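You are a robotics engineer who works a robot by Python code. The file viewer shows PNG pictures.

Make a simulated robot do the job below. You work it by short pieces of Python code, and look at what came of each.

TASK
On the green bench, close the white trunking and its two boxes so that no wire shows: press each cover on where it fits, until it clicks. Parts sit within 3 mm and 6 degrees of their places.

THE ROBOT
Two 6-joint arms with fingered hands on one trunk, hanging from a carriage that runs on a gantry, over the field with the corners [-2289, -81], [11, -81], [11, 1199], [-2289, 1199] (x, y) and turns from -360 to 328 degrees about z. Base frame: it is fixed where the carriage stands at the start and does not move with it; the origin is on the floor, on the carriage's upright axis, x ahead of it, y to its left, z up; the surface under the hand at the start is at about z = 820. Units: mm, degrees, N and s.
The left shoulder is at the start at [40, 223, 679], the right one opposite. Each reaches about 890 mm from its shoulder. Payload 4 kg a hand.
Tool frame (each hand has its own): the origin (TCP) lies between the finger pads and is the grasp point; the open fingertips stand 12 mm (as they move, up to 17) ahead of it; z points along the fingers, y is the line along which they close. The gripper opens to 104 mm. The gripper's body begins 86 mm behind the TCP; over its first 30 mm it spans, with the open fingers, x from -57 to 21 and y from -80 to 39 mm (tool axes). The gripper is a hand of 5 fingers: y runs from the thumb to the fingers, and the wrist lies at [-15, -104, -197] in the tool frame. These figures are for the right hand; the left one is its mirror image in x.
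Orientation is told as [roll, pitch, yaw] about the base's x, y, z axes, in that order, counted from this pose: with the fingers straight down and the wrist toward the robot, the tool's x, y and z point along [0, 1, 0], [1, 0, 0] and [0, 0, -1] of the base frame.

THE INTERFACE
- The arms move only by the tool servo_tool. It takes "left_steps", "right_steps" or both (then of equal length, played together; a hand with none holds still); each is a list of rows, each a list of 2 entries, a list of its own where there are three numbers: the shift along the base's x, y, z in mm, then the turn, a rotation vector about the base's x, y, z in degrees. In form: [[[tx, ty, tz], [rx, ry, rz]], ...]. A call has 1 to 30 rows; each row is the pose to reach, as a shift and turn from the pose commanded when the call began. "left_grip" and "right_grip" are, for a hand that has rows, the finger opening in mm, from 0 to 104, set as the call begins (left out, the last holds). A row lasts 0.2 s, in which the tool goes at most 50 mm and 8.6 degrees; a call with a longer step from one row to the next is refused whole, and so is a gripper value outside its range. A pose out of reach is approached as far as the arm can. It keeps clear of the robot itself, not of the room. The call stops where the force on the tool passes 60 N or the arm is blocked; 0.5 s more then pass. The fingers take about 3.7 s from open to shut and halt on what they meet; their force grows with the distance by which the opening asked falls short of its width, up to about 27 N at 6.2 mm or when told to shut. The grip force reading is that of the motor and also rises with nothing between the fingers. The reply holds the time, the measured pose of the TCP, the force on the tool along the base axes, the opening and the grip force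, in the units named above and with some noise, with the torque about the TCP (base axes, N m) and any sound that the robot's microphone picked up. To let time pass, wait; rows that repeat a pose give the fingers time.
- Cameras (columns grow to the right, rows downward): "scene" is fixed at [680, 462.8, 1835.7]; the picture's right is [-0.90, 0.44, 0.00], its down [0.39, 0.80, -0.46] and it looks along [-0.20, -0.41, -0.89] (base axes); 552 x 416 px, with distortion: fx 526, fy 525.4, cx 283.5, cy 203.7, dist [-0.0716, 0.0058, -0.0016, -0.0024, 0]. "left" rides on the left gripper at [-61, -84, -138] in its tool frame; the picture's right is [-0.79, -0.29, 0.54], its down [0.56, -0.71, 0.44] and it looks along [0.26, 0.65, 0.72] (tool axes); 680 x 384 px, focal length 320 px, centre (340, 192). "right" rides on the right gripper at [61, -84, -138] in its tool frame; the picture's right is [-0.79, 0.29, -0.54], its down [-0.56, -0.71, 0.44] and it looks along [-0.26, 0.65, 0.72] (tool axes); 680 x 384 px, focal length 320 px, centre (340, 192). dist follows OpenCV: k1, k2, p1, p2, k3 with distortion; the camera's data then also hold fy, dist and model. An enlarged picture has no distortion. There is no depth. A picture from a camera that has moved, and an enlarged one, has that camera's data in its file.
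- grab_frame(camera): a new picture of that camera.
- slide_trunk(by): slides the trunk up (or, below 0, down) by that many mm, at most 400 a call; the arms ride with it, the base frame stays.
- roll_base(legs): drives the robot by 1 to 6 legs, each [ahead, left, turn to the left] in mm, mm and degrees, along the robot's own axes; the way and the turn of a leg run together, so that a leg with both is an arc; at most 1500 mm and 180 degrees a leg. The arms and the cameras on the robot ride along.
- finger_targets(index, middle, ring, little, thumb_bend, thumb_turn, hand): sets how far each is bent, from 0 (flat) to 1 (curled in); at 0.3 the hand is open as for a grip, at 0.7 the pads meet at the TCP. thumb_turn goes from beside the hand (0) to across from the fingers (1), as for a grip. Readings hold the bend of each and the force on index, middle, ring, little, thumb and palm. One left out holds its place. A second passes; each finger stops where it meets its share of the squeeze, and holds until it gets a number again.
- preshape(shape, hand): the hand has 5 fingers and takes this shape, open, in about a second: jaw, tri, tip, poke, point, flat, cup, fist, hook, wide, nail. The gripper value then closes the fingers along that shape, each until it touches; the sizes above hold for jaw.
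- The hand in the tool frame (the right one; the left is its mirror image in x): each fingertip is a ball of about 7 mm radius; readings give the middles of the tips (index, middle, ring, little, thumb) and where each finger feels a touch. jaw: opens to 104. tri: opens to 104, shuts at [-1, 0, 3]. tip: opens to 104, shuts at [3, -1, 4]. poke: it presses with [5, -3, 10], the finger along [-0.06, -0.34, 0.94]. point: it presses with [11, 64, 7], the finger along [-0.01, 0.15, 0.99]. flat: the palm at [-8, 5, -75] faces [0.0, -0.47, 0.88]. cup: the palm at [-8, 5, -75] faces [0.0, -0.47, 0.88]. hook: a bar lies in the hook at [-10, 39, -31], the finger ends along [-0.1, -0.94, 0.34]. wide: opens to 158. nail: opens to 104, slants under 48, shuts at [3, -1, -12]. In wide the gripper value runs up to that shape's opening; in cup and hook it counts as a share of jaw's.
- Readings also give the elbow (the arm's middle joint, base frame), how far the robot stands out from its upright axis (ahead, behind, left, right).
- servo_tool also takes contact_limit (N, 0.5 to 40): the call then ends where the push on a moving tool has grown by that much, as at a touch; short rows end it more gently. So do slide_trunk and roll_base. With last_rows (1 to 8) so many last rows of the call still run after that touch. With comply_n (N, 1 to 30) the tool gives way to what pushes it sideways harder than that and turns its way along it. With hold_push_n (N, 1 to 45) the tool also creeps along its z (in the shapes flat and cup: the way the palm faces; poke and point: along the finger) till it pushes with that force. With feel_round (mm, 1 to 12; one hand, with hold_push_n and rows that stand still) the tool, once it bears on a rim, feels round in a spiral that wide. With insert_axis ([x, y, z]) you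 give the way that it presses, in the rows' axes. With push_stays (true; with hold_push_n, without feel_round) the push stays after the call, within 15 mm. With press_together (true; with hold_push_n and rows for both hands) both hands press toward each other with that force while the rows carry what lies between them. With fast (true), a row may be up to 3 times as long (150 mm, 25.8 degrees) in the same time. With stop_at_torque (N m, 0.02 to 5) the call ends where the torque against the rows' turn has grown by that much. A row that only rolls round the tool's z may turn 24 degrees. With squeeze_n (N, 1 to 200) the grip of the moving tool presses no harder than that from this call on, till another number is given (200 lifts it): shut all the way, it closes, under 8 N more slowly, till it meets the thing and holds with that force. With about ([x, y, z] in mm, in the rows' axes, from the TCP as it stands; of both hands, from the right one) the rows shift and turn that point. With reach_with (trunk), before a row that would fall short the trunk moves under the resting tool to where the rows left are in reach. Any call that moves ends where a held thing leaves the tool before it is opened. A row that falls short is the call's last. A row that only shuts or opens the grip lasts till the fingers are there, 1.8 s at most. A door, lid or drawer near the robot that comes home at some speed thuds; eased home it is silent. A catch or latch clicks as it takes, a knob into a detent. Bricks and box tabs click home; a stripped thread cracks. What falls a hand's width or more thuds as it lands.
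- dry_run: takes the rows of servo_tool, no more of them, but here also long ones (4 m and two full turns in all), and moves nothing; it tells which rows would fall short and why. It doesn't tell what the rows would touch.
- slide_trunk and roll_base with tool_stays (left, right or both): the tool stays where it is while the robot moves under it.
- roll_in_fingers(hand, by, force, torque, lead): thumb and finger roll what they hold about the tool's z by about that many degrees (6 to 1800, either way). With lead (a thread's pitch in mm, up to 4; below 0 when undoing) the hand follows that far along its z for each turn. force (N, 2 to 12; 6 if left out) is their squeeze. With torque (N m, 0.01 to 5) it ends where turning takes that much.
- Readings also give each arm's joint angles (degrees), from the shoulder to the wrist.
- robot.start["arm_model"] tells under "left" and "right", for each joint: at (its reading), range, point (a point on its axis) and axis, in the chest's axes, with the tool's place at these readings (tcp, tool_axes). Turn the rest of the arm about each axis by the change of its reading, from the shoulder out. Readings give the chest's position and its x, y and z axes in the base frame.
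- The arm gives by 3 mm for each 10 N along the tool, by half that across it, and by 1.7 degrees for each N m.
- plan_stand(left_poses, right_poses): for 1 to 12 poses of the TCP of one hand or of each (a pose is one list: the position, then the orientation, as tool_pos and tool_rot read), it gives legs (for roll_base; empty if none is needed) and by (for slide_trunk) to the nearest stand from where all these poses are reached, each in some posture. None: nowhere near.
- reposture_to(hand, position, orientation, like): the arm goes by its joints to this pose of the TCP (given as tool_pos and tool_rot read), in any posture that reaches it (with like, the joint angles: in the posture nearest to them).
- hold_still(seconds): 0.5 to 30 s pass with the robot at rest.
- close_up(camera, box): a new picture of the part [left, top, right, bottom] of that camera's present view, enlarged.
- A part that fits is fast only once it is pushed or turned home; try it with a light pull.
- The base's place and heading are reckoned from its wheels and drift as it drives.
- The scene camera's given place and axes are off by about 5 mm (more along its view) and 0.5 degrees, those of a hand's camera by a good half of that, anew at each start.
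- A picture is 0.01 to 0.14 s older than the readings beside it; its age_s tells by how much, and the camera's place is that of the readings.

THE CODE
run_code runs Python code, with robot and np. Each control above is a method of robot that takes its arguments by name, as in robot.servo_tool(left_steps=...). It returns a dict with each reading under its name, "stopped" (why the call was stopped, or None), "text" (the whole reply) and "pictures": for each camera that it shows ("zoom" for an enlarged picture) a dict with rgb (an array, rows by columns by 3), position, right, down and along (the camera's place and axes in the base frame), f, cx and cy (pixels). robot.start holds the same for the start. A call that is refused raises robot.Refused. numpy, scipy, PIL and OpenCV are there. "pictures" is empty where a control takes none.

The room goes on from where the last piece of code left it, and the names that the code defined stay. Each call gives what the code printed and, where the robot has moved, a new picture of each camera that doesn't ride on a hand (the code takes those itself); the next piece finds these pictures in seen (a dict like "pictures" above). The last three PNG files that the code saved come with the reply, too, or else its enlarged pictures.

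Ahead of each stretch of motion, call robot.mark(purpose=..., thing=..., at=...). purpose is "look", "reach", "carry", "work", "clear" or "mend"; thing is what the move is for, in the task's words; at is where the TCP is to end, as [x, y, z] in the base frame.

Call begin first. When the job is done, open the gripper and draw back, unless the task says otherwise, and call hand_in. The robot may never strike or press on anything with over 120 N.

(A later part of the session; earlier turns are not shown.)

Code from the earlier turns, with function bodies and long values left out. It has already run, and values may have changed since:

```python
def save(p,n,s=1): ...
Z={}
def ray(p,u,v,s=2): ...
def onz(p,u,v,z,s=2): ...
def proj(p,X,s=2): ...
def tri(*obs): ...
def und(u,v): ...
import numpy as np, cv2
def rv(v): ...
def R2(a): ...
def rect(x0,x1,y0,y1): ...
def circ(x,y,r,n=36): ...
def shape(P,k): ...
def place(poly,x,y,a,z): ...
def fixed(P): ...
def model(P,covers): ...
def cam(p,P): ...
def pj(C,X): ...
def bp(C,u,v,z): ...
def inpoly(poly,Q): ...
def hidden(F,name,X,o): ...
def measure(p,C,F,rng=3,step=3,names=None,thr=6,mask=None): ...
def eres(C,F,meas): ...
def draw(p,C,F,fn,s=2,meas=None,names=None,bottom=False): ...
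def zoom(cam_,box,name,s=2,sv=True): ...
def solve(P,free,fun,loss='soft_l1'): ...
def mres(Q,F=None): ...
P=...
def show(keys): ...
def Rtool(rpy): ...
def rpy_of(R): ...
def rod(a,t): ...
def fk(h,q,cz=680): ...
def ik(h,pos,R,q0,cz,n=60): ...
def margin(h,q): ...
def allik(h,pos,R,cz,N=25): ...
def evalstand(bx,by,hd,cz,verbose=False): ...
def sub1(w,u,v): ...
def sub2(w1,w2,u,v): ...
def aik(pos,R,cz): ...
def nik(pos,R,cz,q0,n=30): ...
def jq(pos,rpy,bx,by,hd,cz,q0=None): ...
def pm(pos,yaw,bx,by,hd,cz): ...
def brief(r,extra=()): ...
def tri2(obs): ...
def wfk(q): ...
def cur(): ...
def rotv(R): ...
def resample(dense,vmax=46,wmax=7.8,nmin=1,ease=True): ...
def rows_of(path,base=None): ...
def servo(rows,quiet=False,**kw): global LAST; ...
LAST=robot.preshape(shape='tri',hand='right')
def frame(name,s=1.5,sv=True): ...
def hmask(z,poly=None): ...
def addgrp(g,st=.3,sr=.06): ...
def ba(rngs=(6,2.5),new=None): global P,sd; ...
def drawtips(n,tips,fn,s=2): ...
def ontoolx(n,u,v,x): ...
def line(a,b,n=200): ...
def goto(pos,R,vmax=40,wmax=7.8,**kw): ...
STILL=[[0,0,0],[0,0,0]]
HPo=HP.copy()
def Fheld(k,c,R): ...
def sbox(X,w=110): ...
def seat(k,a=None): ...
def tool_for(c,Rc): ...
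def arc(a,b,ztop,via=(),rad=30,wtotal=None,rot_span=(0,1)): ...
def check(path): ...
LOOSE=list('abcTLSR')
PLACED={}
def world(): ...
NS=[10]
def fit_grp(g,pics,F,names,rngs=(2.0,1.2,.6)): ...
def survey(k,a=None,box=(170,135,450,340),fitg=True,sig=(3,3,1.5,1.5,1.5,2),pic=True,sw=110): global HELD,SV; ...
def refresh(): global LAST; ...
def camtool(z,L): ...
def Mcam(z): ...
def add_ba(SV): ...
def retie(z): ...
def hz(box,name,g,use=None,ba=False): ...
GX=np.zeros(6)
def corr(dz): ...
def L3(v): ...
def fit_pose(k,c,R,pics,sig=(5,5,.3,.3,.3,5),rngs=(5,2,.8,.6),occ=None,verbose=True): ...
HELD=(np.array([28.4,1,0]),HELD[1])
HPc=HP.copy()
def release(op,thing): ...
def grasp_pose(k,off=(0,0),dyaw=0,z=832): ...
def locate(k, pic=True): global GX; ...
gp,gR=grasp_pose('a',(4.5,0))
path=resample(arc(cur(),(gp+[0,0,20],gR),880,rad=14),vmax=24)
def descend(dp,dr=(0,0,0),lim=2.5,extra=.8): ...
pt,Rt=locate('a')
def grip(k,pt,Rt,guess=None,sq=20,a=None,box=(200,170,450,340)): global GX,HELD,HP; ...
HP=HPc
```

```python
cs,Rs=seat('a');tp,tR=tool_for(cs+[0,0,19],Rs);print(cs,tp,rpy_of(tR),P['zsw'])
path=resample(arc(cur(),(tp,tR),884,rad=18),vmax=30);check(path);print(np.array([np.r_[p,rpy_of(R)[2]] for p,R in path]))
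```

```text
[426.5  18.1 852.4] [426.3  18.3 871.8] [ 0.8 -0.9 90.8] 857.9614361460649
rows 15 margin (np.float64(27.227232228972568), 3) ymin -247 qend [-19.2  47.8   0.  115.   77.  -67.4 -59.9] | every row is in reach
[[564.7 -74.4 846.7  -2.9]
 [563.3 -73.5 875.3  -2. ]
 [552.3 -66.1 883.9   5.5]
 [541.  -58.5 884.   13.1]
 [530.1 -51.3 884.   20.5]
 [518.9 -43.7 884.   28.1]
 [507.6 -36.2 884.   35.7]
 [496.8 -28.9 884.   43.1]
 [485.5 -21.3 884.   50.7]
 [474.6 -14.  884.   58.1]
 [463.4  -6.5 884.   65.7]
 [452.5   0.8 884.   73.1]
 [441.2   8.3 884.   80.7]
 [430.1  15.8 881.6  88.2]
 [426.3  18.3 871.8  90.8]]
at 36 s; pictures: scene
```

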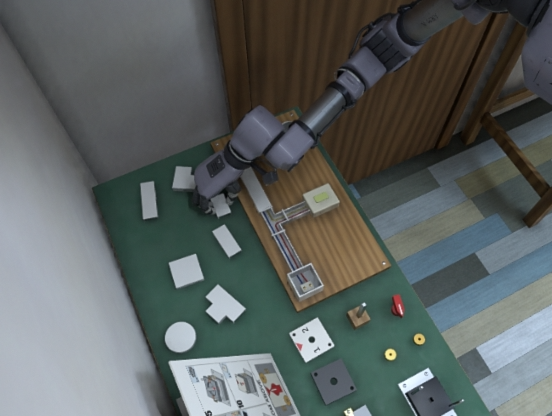

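```python
robot.mark(purpose='carry',thing='shortest straight cover',at=L3(tp-[0,0,19]))
servo(rows_of(path));GX=np.zeros(6)
BX=(200,170,450,340)
survey('a',box=BX,sig=(.7,.7,.7,1,1,1));
z=retie(frame('f',sv=False));z['grp']=SV['g'];draw(z,cam(z,P),world(),'o3.png',s=1.5)
```

```text
t 39.6 stopped None | pos [425.4, 18.5, 872.7] rot [0.5, -0.7, 90.6] F [0.5, 0.3, -0.7] M [0.02, 0.0, 0.01] open 23.6 gf 20.0
    right_touch : [[6.8, 15.2, 3.5], [-10.0, 14.6, 4.3], None, None, [2.1, -15.5, 3.0]]
    right joints allow a turn about the tool's z of : [190.0, -50.0]
grp [-0.78, -0.17, -0.27, 0.12, -0.02, -0.03] {'q20_1': (6, 0.07), 'q20_2': (87, 0.12)}
fit a [424.32, 18.25, 871.9] rpy [0.03, 0.16, 87.09] sd [0.09, 0.14, 0.15, 0.34, 0.66, 0.2] {'q20h': (28, 0.1), 'q20s': (6, 0.19)}
in hand [0.39, -0.34, 0.74] slip [0.59, -0.1, 0.33] [0.02, 0.32, 2.66] tcp true-read [-0.68, 0.08, -0.07]
ERR pos [-2.13, 0.14, 19.49] rot [-0.16, 0.03, -2.89]
at 40 s; pictures: scene, o1.png, o2.png, o3.png
```

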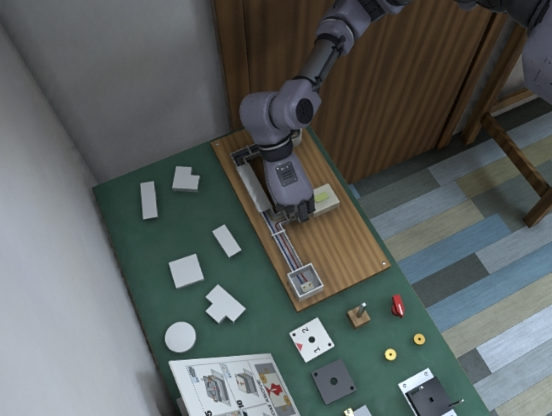

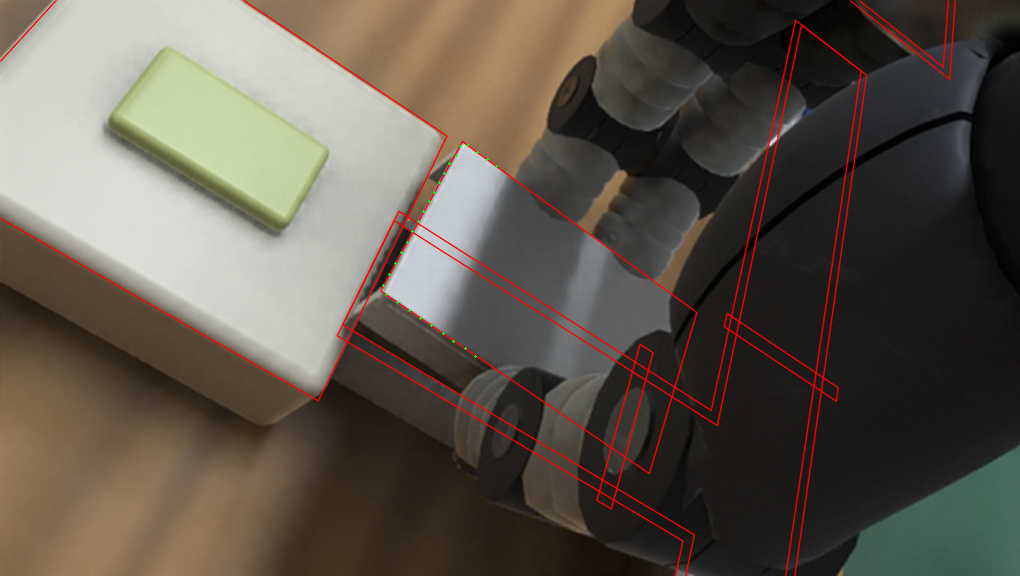

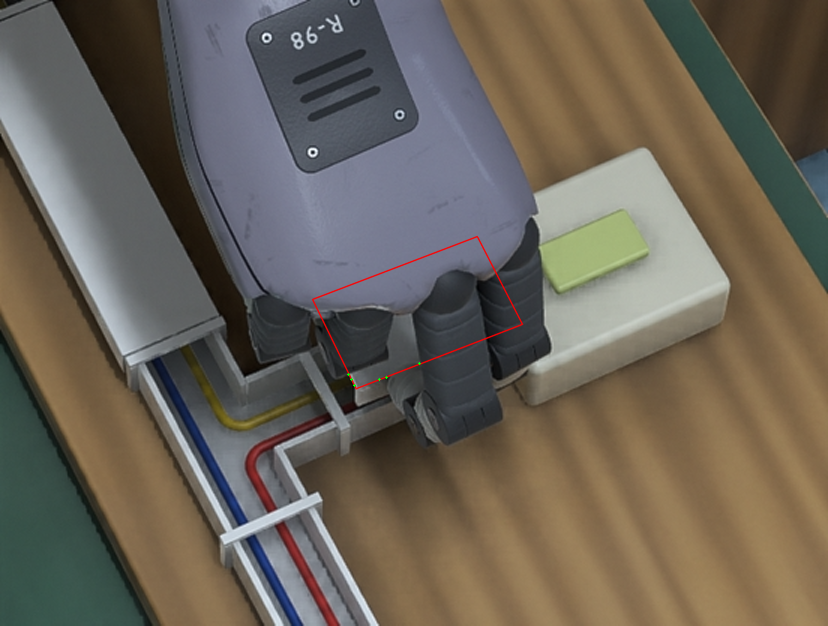

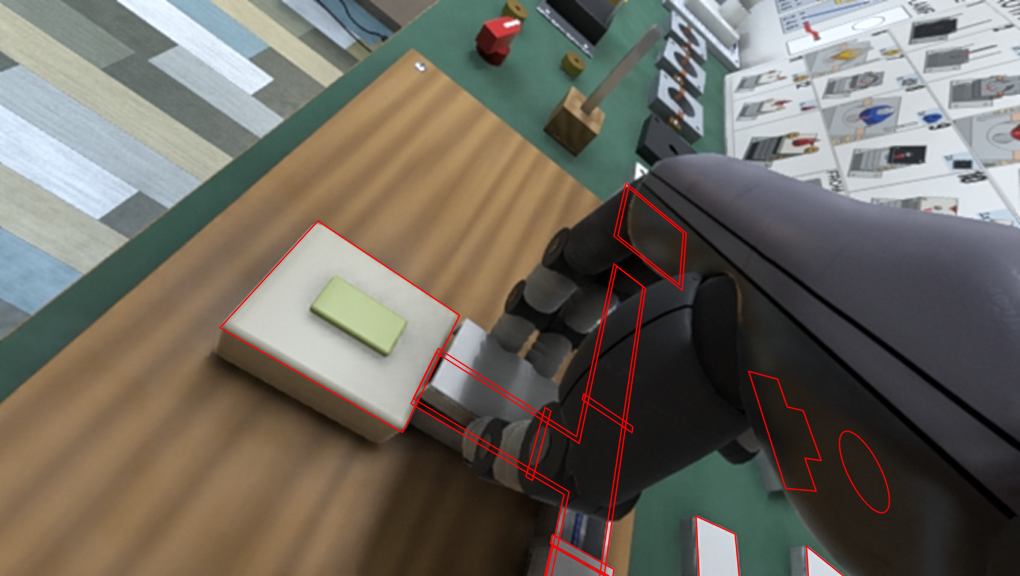

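```python
dp,dr=corr(12);print(dp,dr)
servo([[L3(dp*[1,1,.3]),L3(dr)],[L3(dp*[1,1,.65]),L3(dr)],[L3(dp),L3(dr)]],contact_limit=3)
survey('a',box=BX,sig=(.7,.7,.5,.7,.7,1));
```

```text
[ 2.1 -0.1 -7.5] [ 0.2 -0.   2.9]
t 40.7 stopped None | pos [427.0, 18.3, 865.1] rot [0.5, -0.8, 93.4] F [1.2, -0.5, 0.3] M [0.03, -0.03, -0.01] open 23.5 gf 20.0
    right_touch : [[6.4, 15.3, 3.2], [-10.1, 14.0, 4.1], None, None, [0.7, -15.5, 2.9]]
    right joints allow a turn about the tool's z of : [190.0, -50.0]
grp [-0.66, -1.16, 0.15, 0.03, -0.02, -0.02] {'q21_2': (70, 0.13)}
fit a [426.38, 17.02, 864.59] rpy [-0.03, -0.02, 89.88] sd [0.08, 0.14, 0.15, 0.32, 0.55, 0.2] {'q21h': (28, 0.14), 'q21s': (11, 0.46)}
in hand [0.05, -0.18, 0.73] slip [-0.34, 0.15, -0.0] [-0.16, -0.07, 0.01] tcp true-read [-0.57, -1.11, 0.22]
ERR pos [-0.07, -1.09, 12.18] rot [0.02, -0.03, -0.1]
at 41 s; pictures: scene, o1.png, o2.png
```

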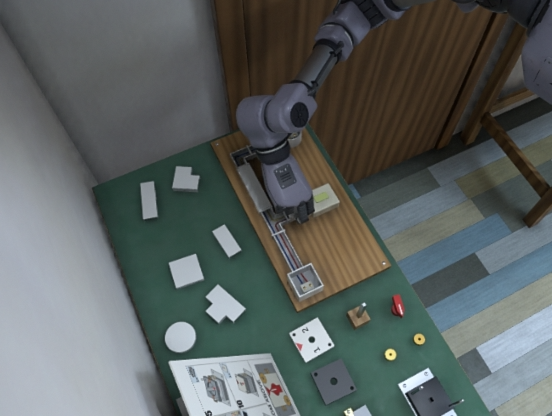

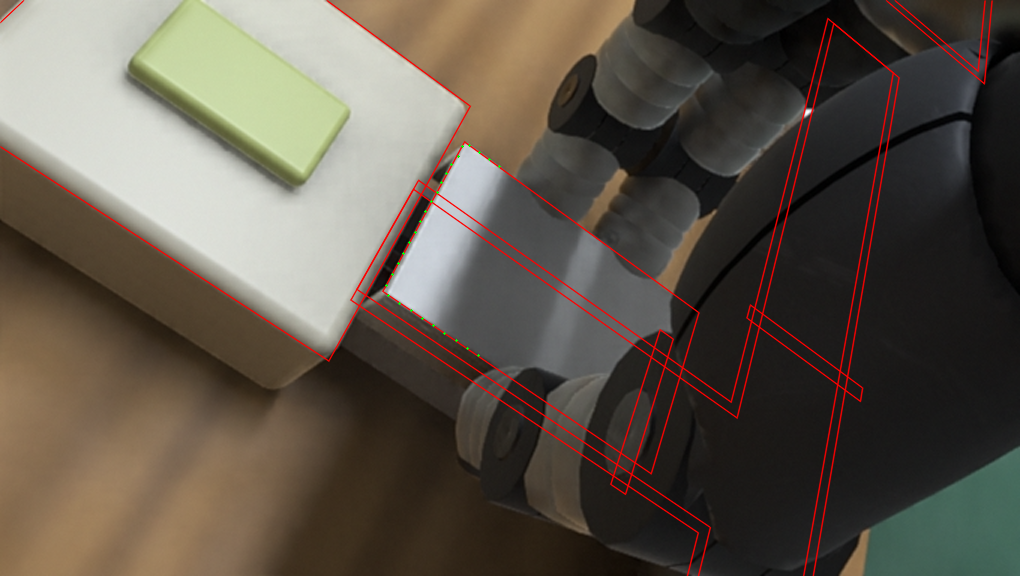

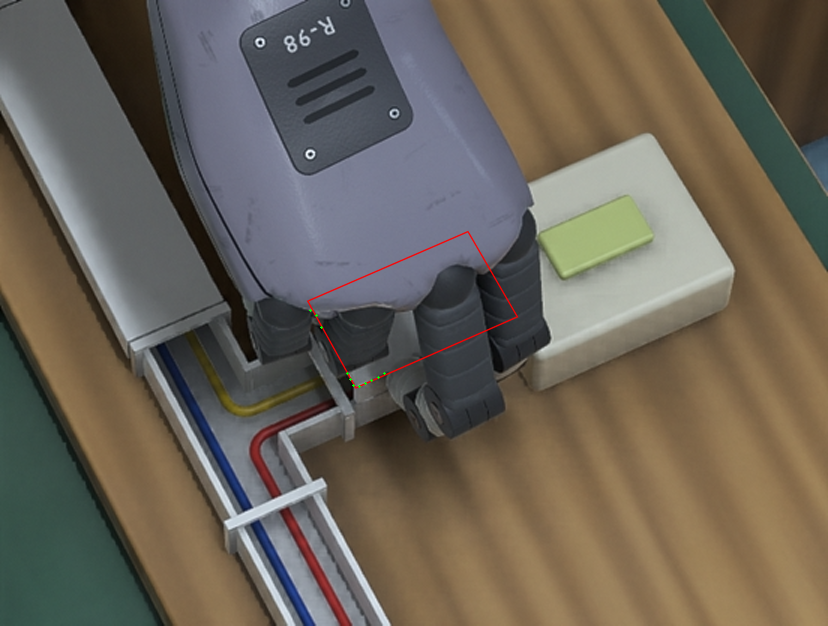

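```python
F=world();F.update(Fheld('a',SV['c'],SV['R']))
z=zoom('scene',sbox([448,30,856],30),'sz',sv=False);draw(z,cam(z,P),F,'o1.png',bottom=True,names=['a','b3','trunk'])
z=hz([265,215,365,300],'hz',SV['g']);z2=dict(z);z2['rgb']=(255*(z['rgb']/255.)**.55).astype(np.uint8);draw(z2,cam(z,P),F,'o2.png',bottom=True,names=['a','trunk'])
z=hz([330,310,490,384],'hz2',SV['g']);z2=dict(z);z2['rgb']=(255*(z['rgb']/255.)**.55).astype(np.uint8);draw(z2,cam(z,P),F,'o3.png')
```

```text
at 41 s; pictures: o1.png, o2.png, o3.png
```

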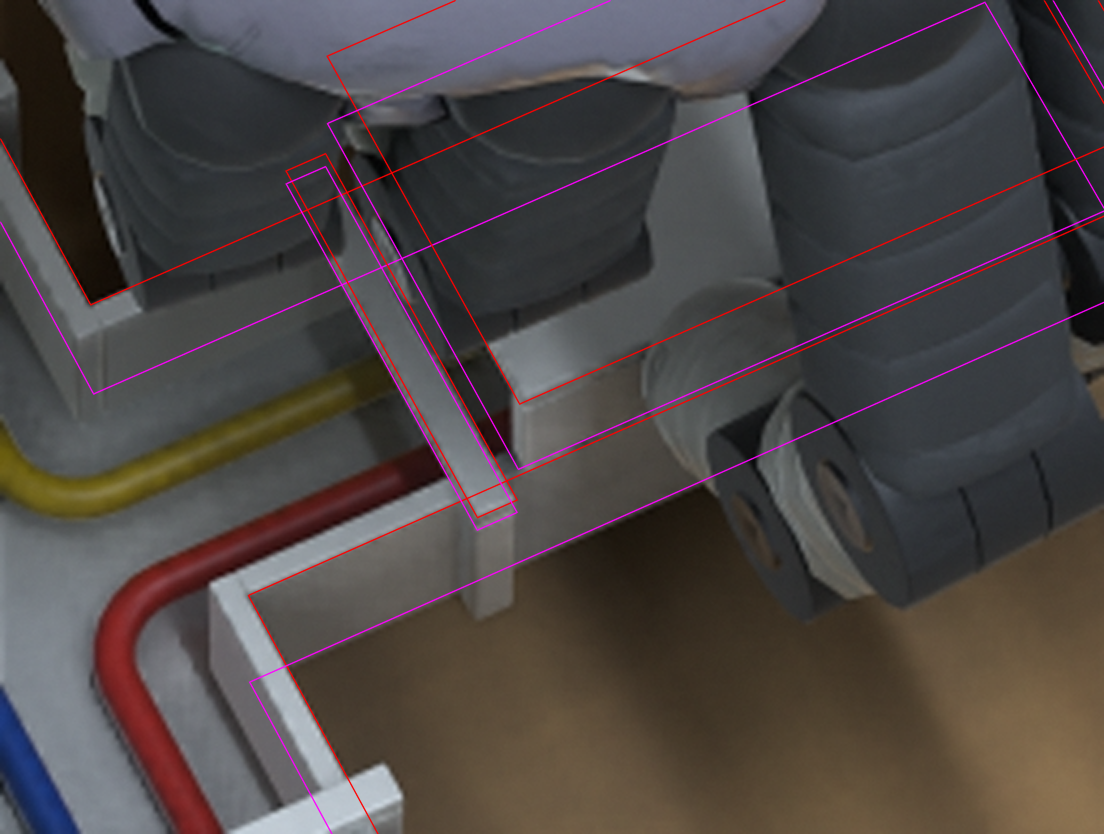

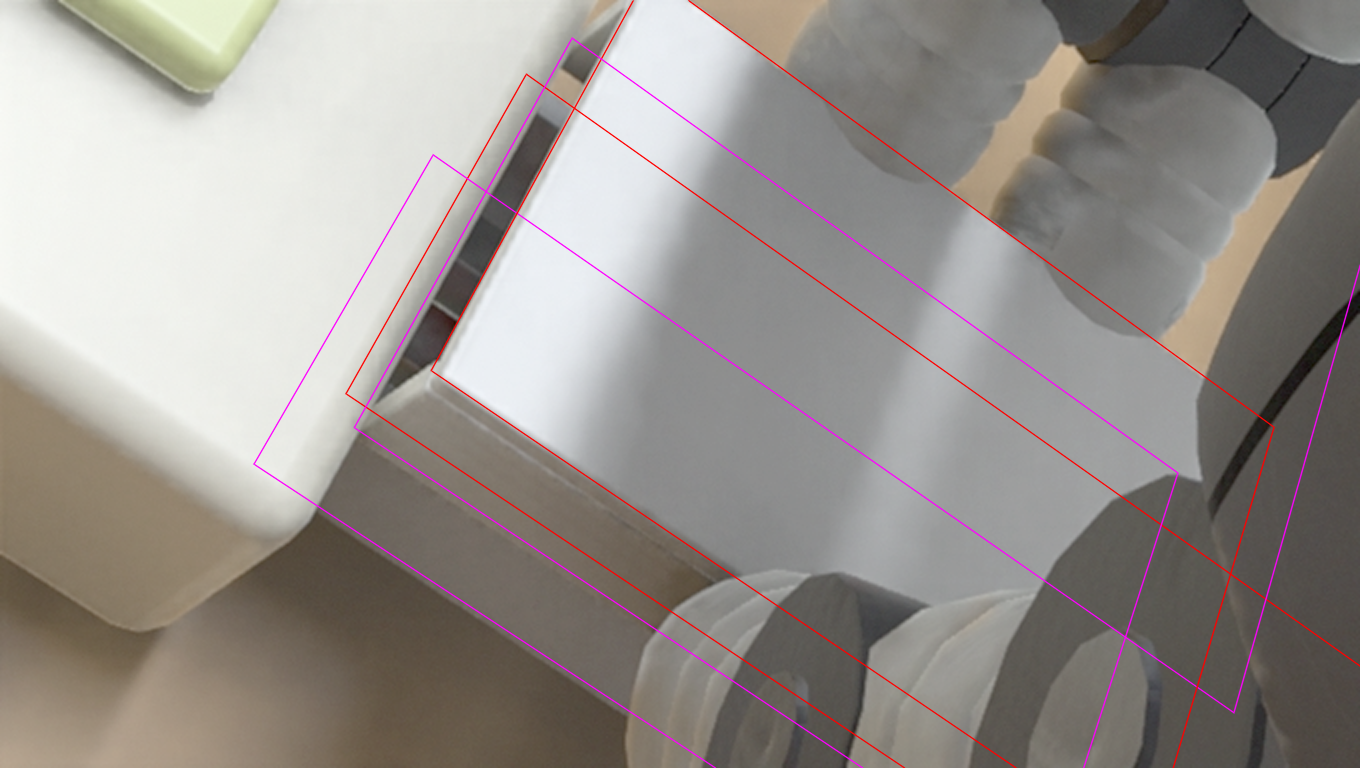

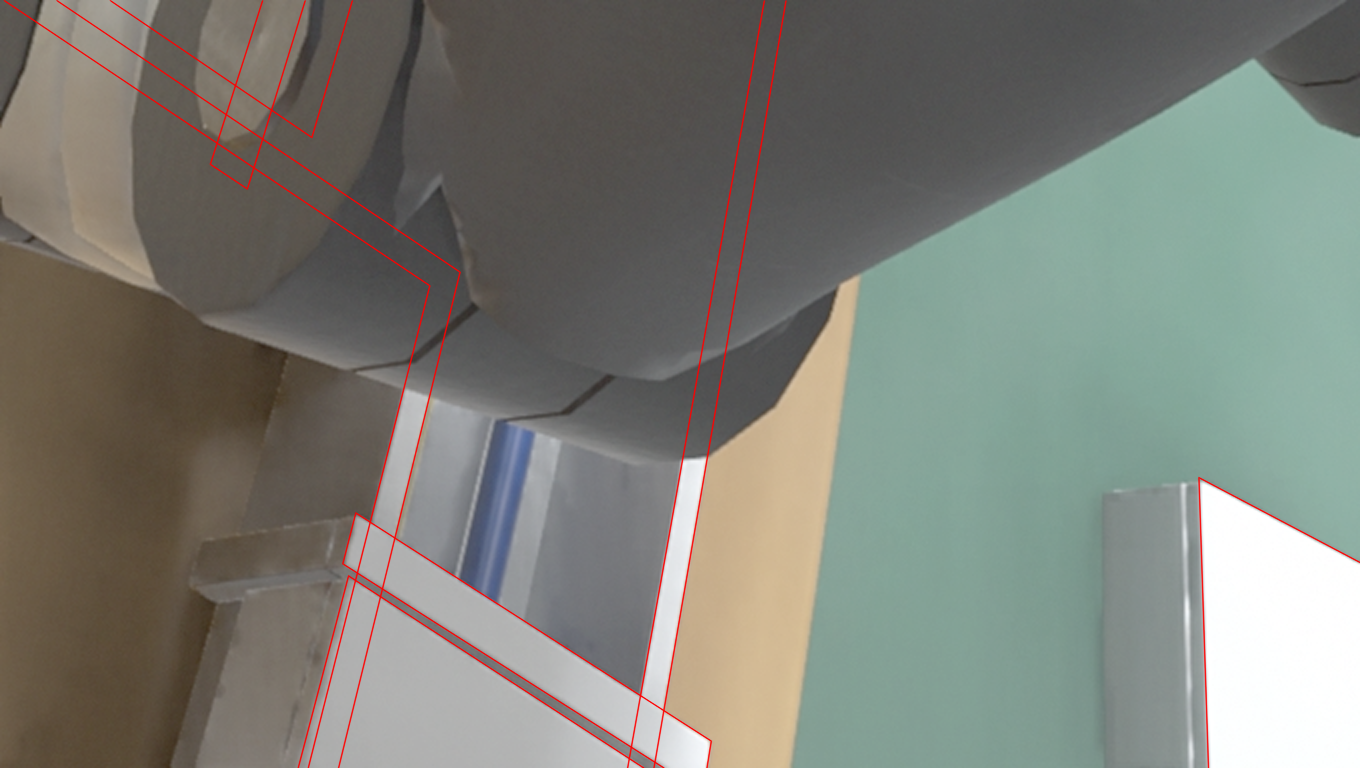

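```python
def press(dz0=None,lim=5,adj=(0,0,0),over=2.5):
    h=SV['c'][2]-SV['cs'][2];dz0=h-.8 if dz0 is None else dz0
    dp,dr=corr(dz0);dp=dp+adj;print(dp,dr)
    ds=[0,.7]+list(np.linspace(2,dz0+over,int(np.ceil((dz0+over-2)/1.7))+1))
    return servo([[L3(dp-[0,0,d]),L3(dr)] for d in ds],contact_limit=lim)
robot.mark(purpose='work',thing='shortest straight cover',at=L3(tp-[0,0,19]))
press(adj=(0,-.1,0));survey('a',box=BX,sig=(.7,.7,.5,1,1,1));
```

```text
[ 0.1  1.  -0.8] [-0.   0.   0.1]
t 43.4 stopped stopped in row 10 (right hand): the force on the tool changed by as much as was asked; the commanded pose now lies on the row's line, as far along as the tool got | pos [427.6, 20.2, 853.6] rot [0.5, -0.8, 93.6] F [1.5, -1.7, 0.2] M [0.0, -0.03, -0.06] open 23.1 gf 20.3
    right_touch : [[7.2, 14.1, 2.9], [-9.9, 14.4, 4.2], None, None, [0.3, -15.8, 3.2]]
    right joints allow a turn about the tool's z of : [190.0, -50.0]
    heard : snap
    stopped in row 10 (right hand) : the force on the tool changed by as much as was asked; the commanded pose now lies on the row's line, as far along as the tool got
grp [-1.64, -1.43, -0.1, -0.04, 0.1, -0.0] {'q22_2': (59, 0.11)}
fit a [426.39, 18.24, 852.54] rpy [-0.07, -0.12, 90.99] sd [0.14, 0.16, 0.26, 0.38, 0.66, 0.38] {'q22h': (12, 0.06), 'q22s': (10, 0.12)}
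in hand [-0.65, -0.47, 0.78] slip [-0.7, -0.29, 0.05] [-0.16, -0.15, -0.9] tcp true-read [-1.88, -1.54, -0.27]
ERR pos [-0.06, 0.14, 0.13] rot [0.12, -0.07, 1.01]
at 43 s; pictures: scene, o1.png, o2.png
```

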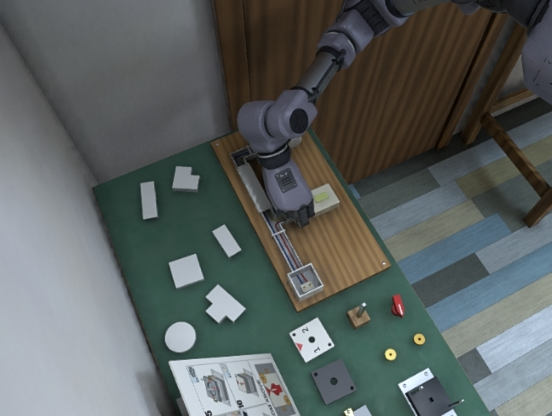

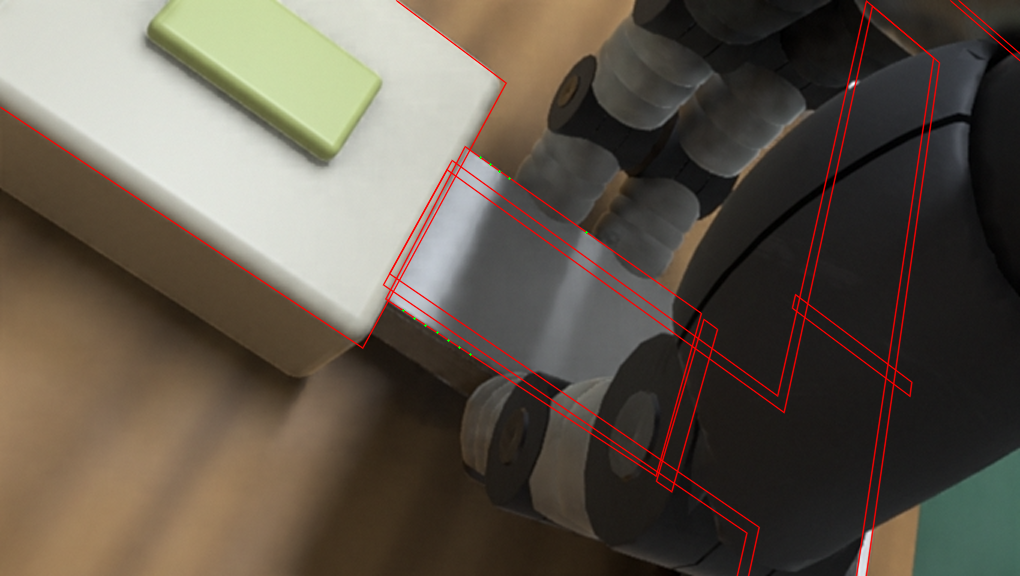

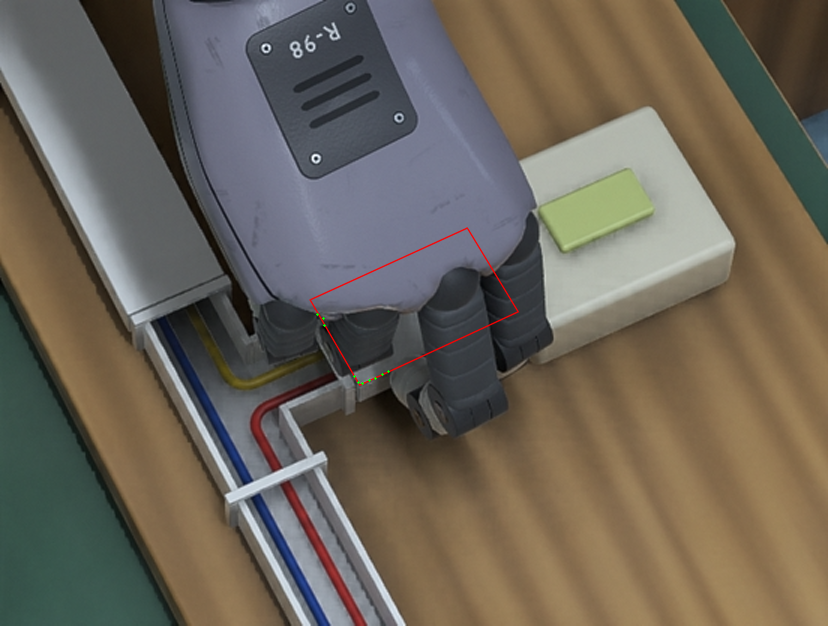

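```python
def pull():
    r=servo([[[0,0,d],[0,0,0]] for d in (.8,1.6,2.4,3.2,4)],contact_limit=2.5);return r['stopped'] is not None
p_,R_=cur();Z['f']=retie(frame('f',sv=False))
for x in (-30,-40,-50): print(ontoolx('f',990,615,x))
ok=pull()
if ok:
    PLACED['a']=seat('a');release(42,'shortest straight cover');HP=HPo
    gp,gR=grasp_pose('b',(0,1))
    robot.mark(purpose='reach',thing='70 mm straight cover',at=L3(gp))
    path=resample(arc(cur(),(gp+[0,0,18],gR),882,rad=16),vmax=28);check(path)
    servo(rows_of(path));pt,Rt=locate('b');print(gp-pt)
```

```text
[-30.  -25.8 -69. ]
[-40.  -19.5 -61.7]
[-50.  -13.2 -54.4]
t 44.5 stopped stopped in row 3 (right hand): the force on the tool changed by as much as was asked; the commanded pose now lies on the row's line, as far along as the tool got | pos [427.8, 20.1, 853.8] rot [0.5, -0.8, 93.6] F [-0.1, 0.1, -1.3] M [-0.01, -0.01, -0.1] open 23.1 gf 20.3
    right_touch : [[6.4, 14.7, 2.6], [-9.9, 13.8, 3.8], None, None, [-0.3, -15.6, 2.8]]
    right joints allow a turn about the tool's z of : [190.0, -50.0]
    stopped in row 3 (right hand) : the force on the tool changed by as much as was asked; the commanded pose now lies on the row's line, as far along as the tool got
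t 46.2 stopped None | pos [427.7, 20.1, 854.0] rot [0.4, -0.8, 93.8] F [0.1, -0.2, -0.4] M [0.01, -0.01, 0.0] open 42.2 gf 0.0
    left_mean force : [-0.07, -0.01, 0.19]
    right_mean force : [0.24, 0.14, 0.1]
    right joints allow a turn about the tool's z of : [190.0, -50.0]
rows 14 margin (np.float64(28.358340544747335), 3) ymin -222 qend [ -2.9  20.3   0.   98.6   9.5 -59.7  18.2] | every row is in reach
t 49.5 stopped None | pos [584.0, 7.2, 849.3] rot [0.1, -0.2, 6.8] F [-0.4, -0.5, 0.1] M [0.0, -0.01, 0.01] open 42.2 gf 0.0
    right joints allow a turn about the tool's z of : [150.0, -170.0]
grp [-0.36, 0.51, 0.3, 0.13, 0.14, -0.08] {'q23_0': (130, 0.12), 'q23_1': (61, 0.21), 'q23_2': (48, 0.04), 'q23_3': (46, 0.1)}
true tcp [583.2   7.9 849.3] true-read [-0.8  0.7 -0. ]
[  1.8   1.2 -17.3]
at 49 s; pictures: scene, o1.png, o2.png
```

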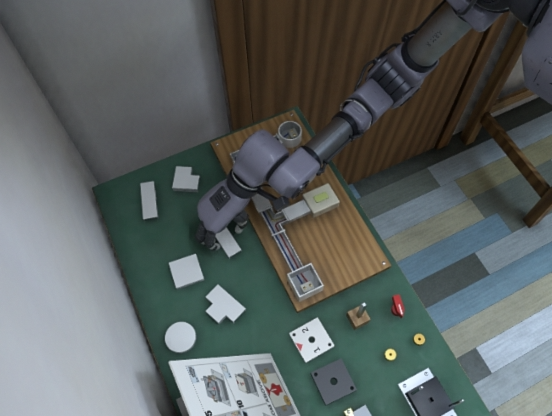

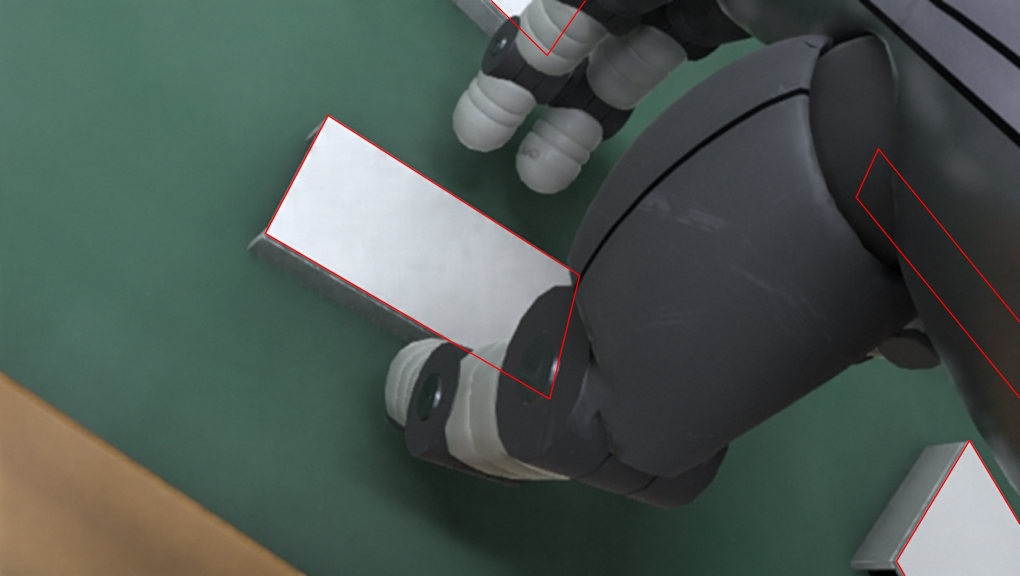

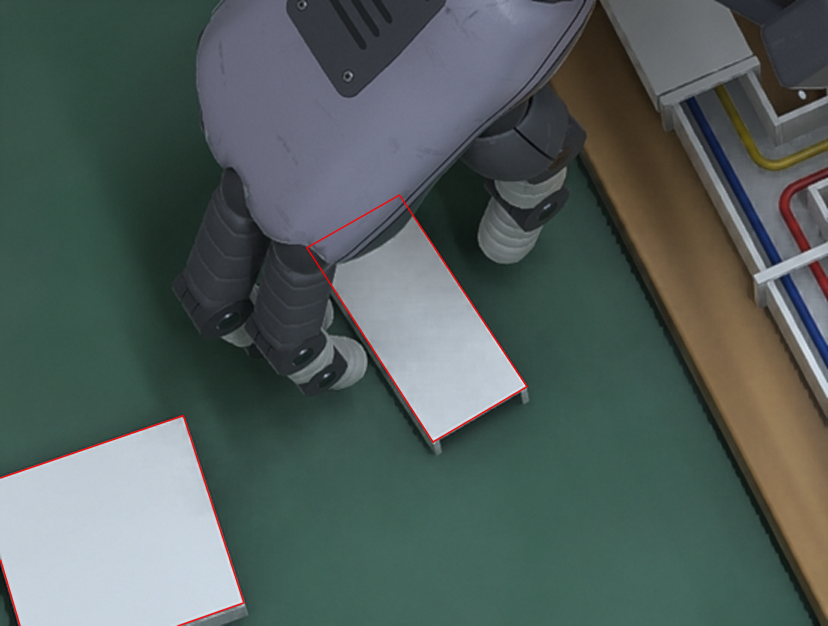

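```python
def still_there(k):
    n='q%dh'%NS[0];F=world();c=np.array([P[k+'x'],P[k+'y'],P['zb']+shape(P,k)[1]])
    c2,R2_,M=fit_pose(k,c,rv([0,0,P[k+'a']]),[n,n[:-1]+'s'],sig=(2,2,.2,.1,.1,2),rngs=(2,1,.6))
    return np.linalg.norm(c2-c)<1 and sum(len(m[1]) for mm in M.values() for m in mm)>30
descend(gp-pt-[0,1.2,0]);pt,Rt=locate('b')
if still_there('b') and pt[2]<833:
    HP=HPc;grip('b',pt,Rt,guess=0,a=-90)
    cs,Rs=seat('b',-90);tp,tR=tool_for(cs+[0,0,17],Rs);print(cs,tp,rpy_of(tR))
    path=resample(arc(cur(),(tp,tR),886,rad=18,rot_span=(0,.92)),vmax=30);check(path);print(np.array([np.r_[p,rpy_of(R)[2]] for p,R in path]))
```

```text
t 51.1 stopped None | pos [586.4, 7.9, 831.8] rot [0.1, -0.3, 6.9] F [-0.1, 0.6, 1.5] M [0.0, 0.02, -0.01] open 42.4 gf 0.0
    right_touch : [None, [-11.5, 26.4, 11.9], None, None, [4.3, -33.0, 11.9]]
    right joints allow a turn about the tool's z of : [170.0, -150.0]
grp [0.14, 0.32, 0.5, 0.09, 0.14, -0.11] {'q24_0': (111, 0.14), 'q24_1': (51, 0.16), 'q24_2': (32, 0.05), 'q24_3': (51, 0.13)}
true tcp [586.1   8.3 832. ] true-read [-0.3  0.4  0.2]
fit b [585.11, 8.12, 831.28] rpy [-0.01, 0.01, 6.88] sd [0.03, 0.04, 0.05, 0.09, 0.08, 0.07] {'q24h': (59, 0.07), 'q24s': (70, 0.14)}
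t 53.0 stopped None | pos [586.3, 7.5, 831.8] rot [0.1, -0.2, 6.9] F [-1.3, -0.3, 2.0] M [-0.01, 0.03, -0.03] open 22.2 gf 20.3
    left_mean force : [-0.01, 0.05, 0.11]
    right_mean force : [-0.55, -0.05, 2.23]
    right_touch : [[8.1, 13.2, 2.6], [-10.3, 12.8, 5.2], None, None, [0.6, -16.9, 3.7]]
    right joints allow a turn about the tool's z of : [170.0, -150.0]
[8.5, 10.3, 0.0, 0.0, 20.5, 0.1]
grp [0.36, 0.26, 0.62, 0.06, 0.2, -0.09] {'q25_0': (111, 0.12), 'q25_1': (18, 0.44), 'q25_2': (12, 0.03), 'q25_3': (54, 0.1)}
fit b [584.32, 7.99, 831.59] rpy [-0.16, 0.87, 4.61] sd [0.04, 0.04, 0.1, 0.24, 0.18, 0.09] {'q25h': (42, 0.07), 'q25s': (59, 0.21)}
in hand [0.43, -1.74, 0.45] slip [0.53, -1.74, -0.31] [0.71, -0.11, 0.82] tcp true-read [-0.21, 0.27, 0.24]
ERR pos [167.72, 170.95, -20.82] rot [0.53, 0.84, 94.63]
[ 416.6 -163.   852.4] [ 416.2 -164.7  869.9] [  0.3  -0.9 -87.8]
rows 16 margin (np.float64(8.619094860024234), 5) ymin -161 qend [ -22.4   30.9    0.   111.8   -5.5 -104.   115.3] | every row is in reach
[[ 586.3    7.5  846.4    6.9]
 [ 585.6    6.8  875.4    6.5]
 [ 573.7   -5.3  886.    -0.8]
 [ 561.1  -18.1  886.    -8.4]
 [ 548.5  -30.8  886.   -16. ]
 [ 535.9  -43.5  886.   -23.6]
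 [ 523.8  -55.8  886.   -30.9]
 [ 511.2  -68.6  886.   -38.6]
 [ 498.6  -81.3  886.   -46.2]
 [ 486.   -94.   886.   -53.8]
 [ 473.4 -106.8  886.   -61.4]
 [ 460.8 -119.5  886.   -69.1]
 [ 448.3 -132.3  886.   -76.7]
 [ 435.7 -145.   886.   -84.3]
 [ 419.6 -161.3  883.   -87.8]
 [ 416.2 -164.7  869.9  -87.8]]
at 53 s; pictures: scene, o1.png, o2.png
```

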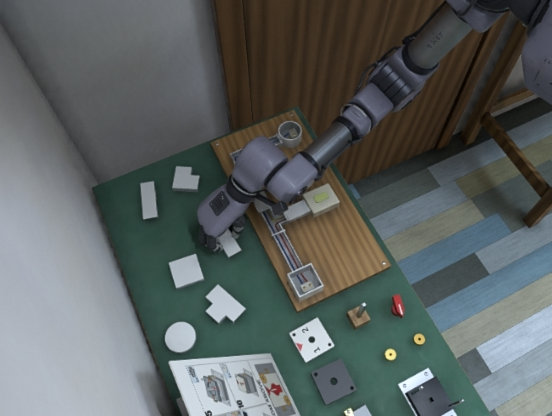

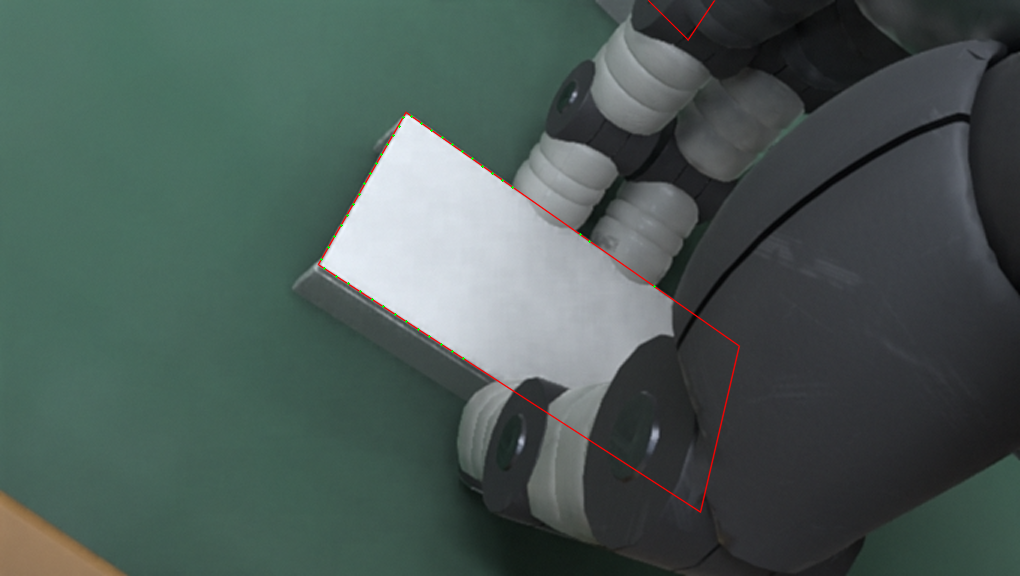

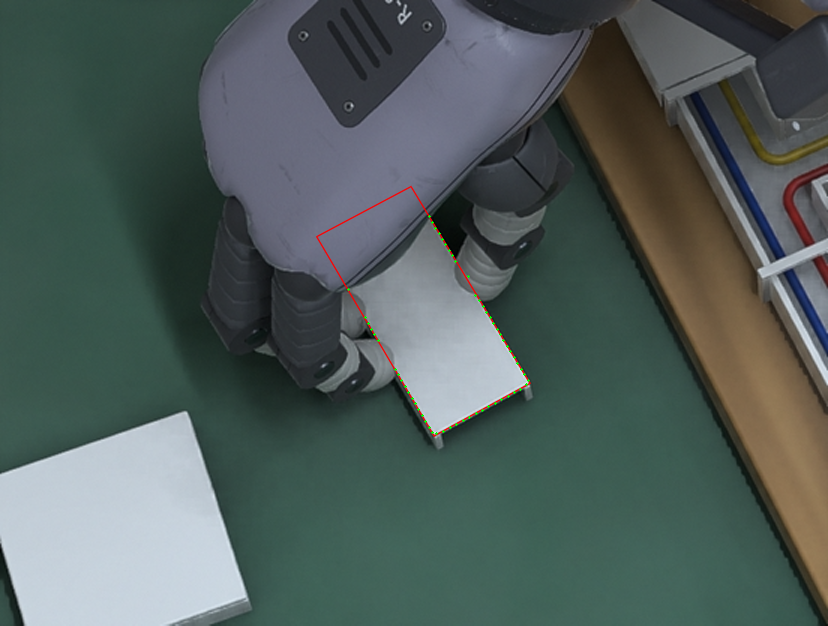

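```python
path=resample(arc(cur(),(tp+[1,0,0],tR),886,rad=18,rot_span=(0,.92)),vmax=30)
robot.mark(purpose='carry',thing='70 mm straight cover',at=L3(tp-[0,0,17]))
servo(rows_of(path));GX=np.zeros(6)
survey('b',-90,box=BX,sig=(.7,.7,.7,1,1,1.5));
```

```text
t 56.7 stopped None | pos [418.0, -166.4, 869.5] rot [0.2, -0.6, -88.1] F [0.7, -0.1, 0.2] M [0.05, 0.0, 0.03] open 22.4 gf 20.0
    right_touch : [[7.1, 13.9, 2.5], [-10.0, 12.9, 4.5], None, None, [-0.7, -16.7, 3.1]]
    right joints allow a turn about the tool's z of : [20.0, -70.0]
grp [0.75, -1.41, -0.7, -0.0, -0.06, 0.11] {'q26_0': (42, 0.11), 'q26_1': (146, 0.17), 'q26_2': (30, 0.18)}
fit b [419.41, -166.22, 868.14] rpy [0.26, 0.13, -90.57] sd [0.09, 0.24, 0.37, 0.27, 0.28, 0.19] {'q26h': (40, 0.1), 'q26s': (40, 0.24)}
in hand [0.41, -1.71, 0.58] slip [-0.02, 0.03, 0.13] [-0.16, 0.31, 0.38] tcp true-read [1.05, -1.53, -0.76]
ERR pos [2.81, -3.25, 15.73] rot [0.12, -0.26, -0.55]
at 57 s; pictures: scene, o1.png, o2.png
```

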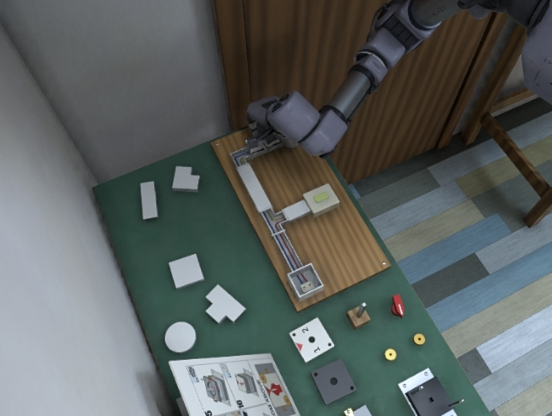

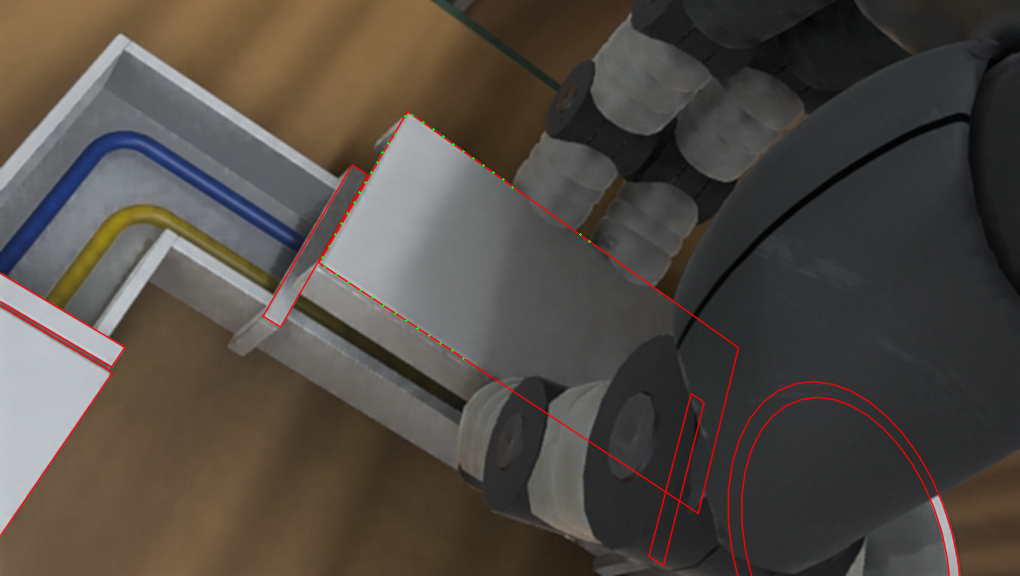

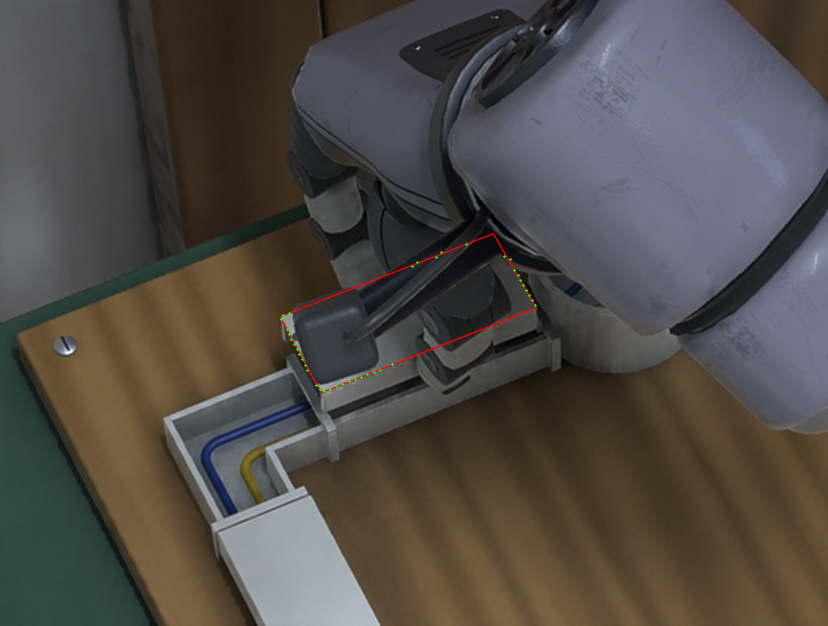

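```python
def align(dz=12):
    dp,dr=corr(dz);print(dp,dr)
    servo([[L3(dp*[.8,.8,.5]),L3(dr)],[L3(dp),L3(dr)]],contact_limit=3)
align(12.3);survey('b',-90,box=BX,sig=(.5,.5,.4,.6,.6,1));
```

```text
[-2.8  3.3 -3.4] [-0.1  0.3  0.5]
t 57.5 stopped None | pos [415.0, -162.5, 866.1] rot [0.1, -1.1, -87.3] F [0.4, 0.2, -0.1] M [-0.01, -0.01, 0.02] open 22.1 gf 19.9
    right_touch : [[6.8, 13.0, 3.0], [-10.2, 12.9, 3.5], None, None, [0.8, -16.2, 3.3]]
    right joints allow a turn about the tool's z of : [20.0, -70.0]
grp [1.0, -1.01, 0.49, -0.0, 0.08, -0.13] {'q27_0': (56, 0.11), 'q27_1': (133, 0.14), 'q27_2': (26, 0.16)}
fit b [416.01, -161.72, 865.92] rpy [-0.31, -0.71, -90.06] sd [0.07, 0.19, 0.29, 0.24, 0.26, 0.18] {'q27h': (42, 0.1), 'q27s': (38, 0.29)}
in hand [0.47, -1.67, 0.73] slip [0.06, 0.04, 0.14] [-0.31, -0.37, 0.05] tcp true-read [0.61, -0.89, 0.58]
ERR pos [-0.59, 1.24, 13.51] rot [-0.71, 0.31, -0.04]
at 58 s; pictures: scene, o1.png, o2.png
```

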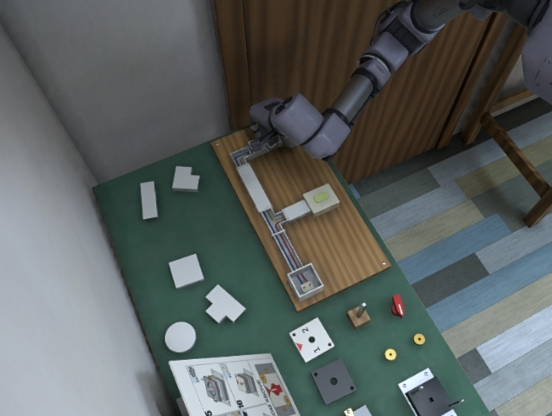

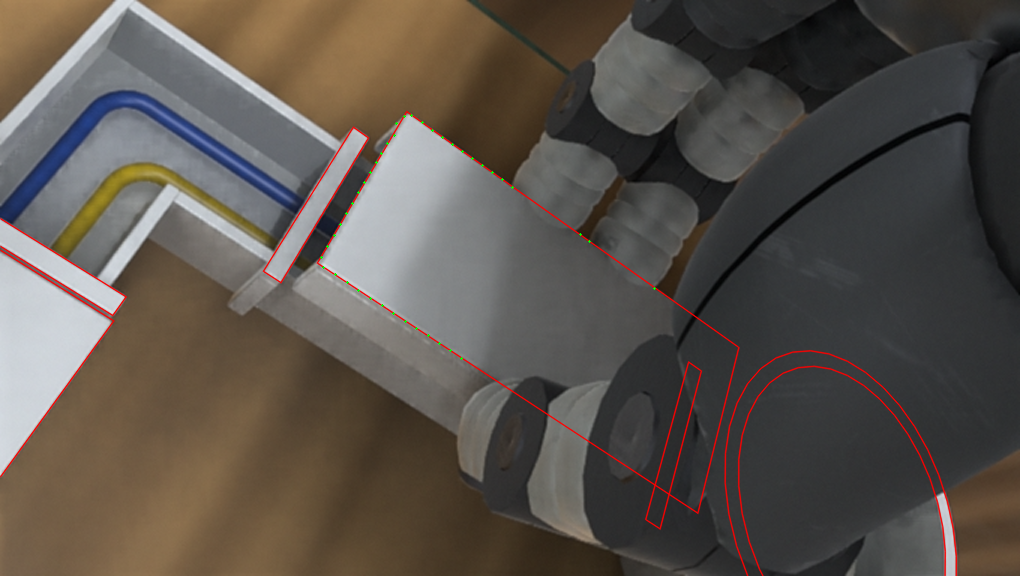

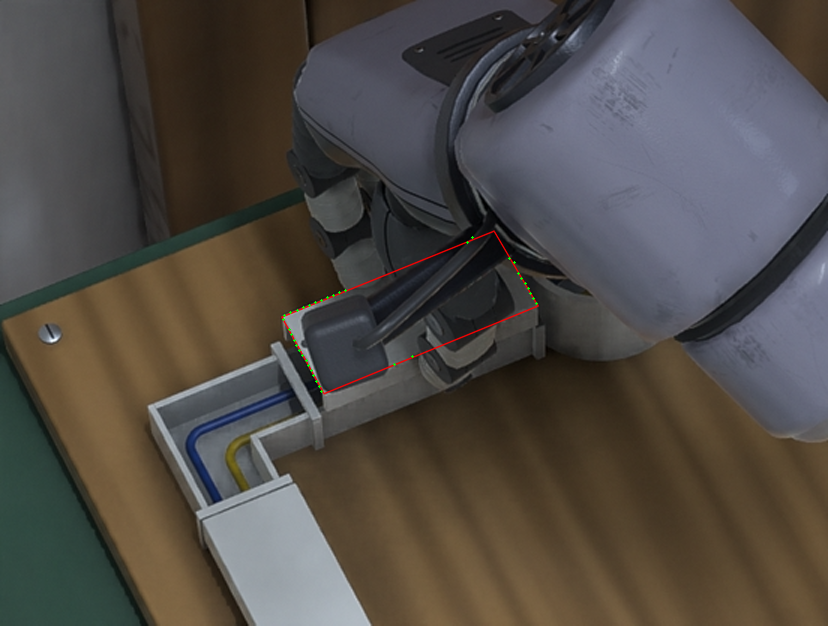

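```python
robot.mark(purpose='work',thing='70 mm straight cover',at=L3(tp-[0,0,17]))
SV['R']=rv([.3,-.2,0])@SV['R']
press(adj=(-.1,.2,0));survey('b',-90,box=BX,sig=(.7,.7,.5,1,1,1));
```

```text
[ 0.5 -1.  -0.8] [ 0.4 -0.1  0. ]
t 59.7 stopped stopped in row 9 (right hand): the force on the tool changed by as much as was asked; the commanded pose now lies on the row's line, as far along as the tool got | pos [414.9, -162.7, 857.6] rot [0.2, -1.0, -87.5] F [0.3, -3.4, 2.2] M [-0.05, 0.01, -0.01] open 22.4 gf 19.6
    right_touch : [[6.9, 14.3, 4.0], [-10.1, 13.1, 3.1], None, None, [0.0, -17.2, 2.1]]
    right joints allow a turn about the tool's z of : [20.0, -80.0]
    stopped in row 9 (right hand) : the force on the tool changed by as much as was asked; the commanded pose now lies on the row's line, as far along as the tool got
grp [1.36, -1.9, 1.34, 0.18, 0.03, 0.08] {'q28_0': (60, 0.1), 'q28_1': (130, 0.17), 'q28_2': (28, 0.2)}
fit b [416.89, -162.44, 857.62] rpy [-5.83, -0.75, -89.61] sd [0.08, 0.22, 0.34, 0.28, 0.38, 0.22] {'q28h': (42, 0.3), 'q28s': (48, 0.2)}
in hand [0.65, -1.81, 1.04] slip [0.18, -0.14, 0.32] [-0.09, -5.66, -0.46] tcp true-read [1.42, -1.56, 1.09]
ERR pos [0.28, 0.53, 5.21] rot [-0.77, 5.83, 0.37]
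at 60 s; pictures: scene, o1.png, o2.png
```

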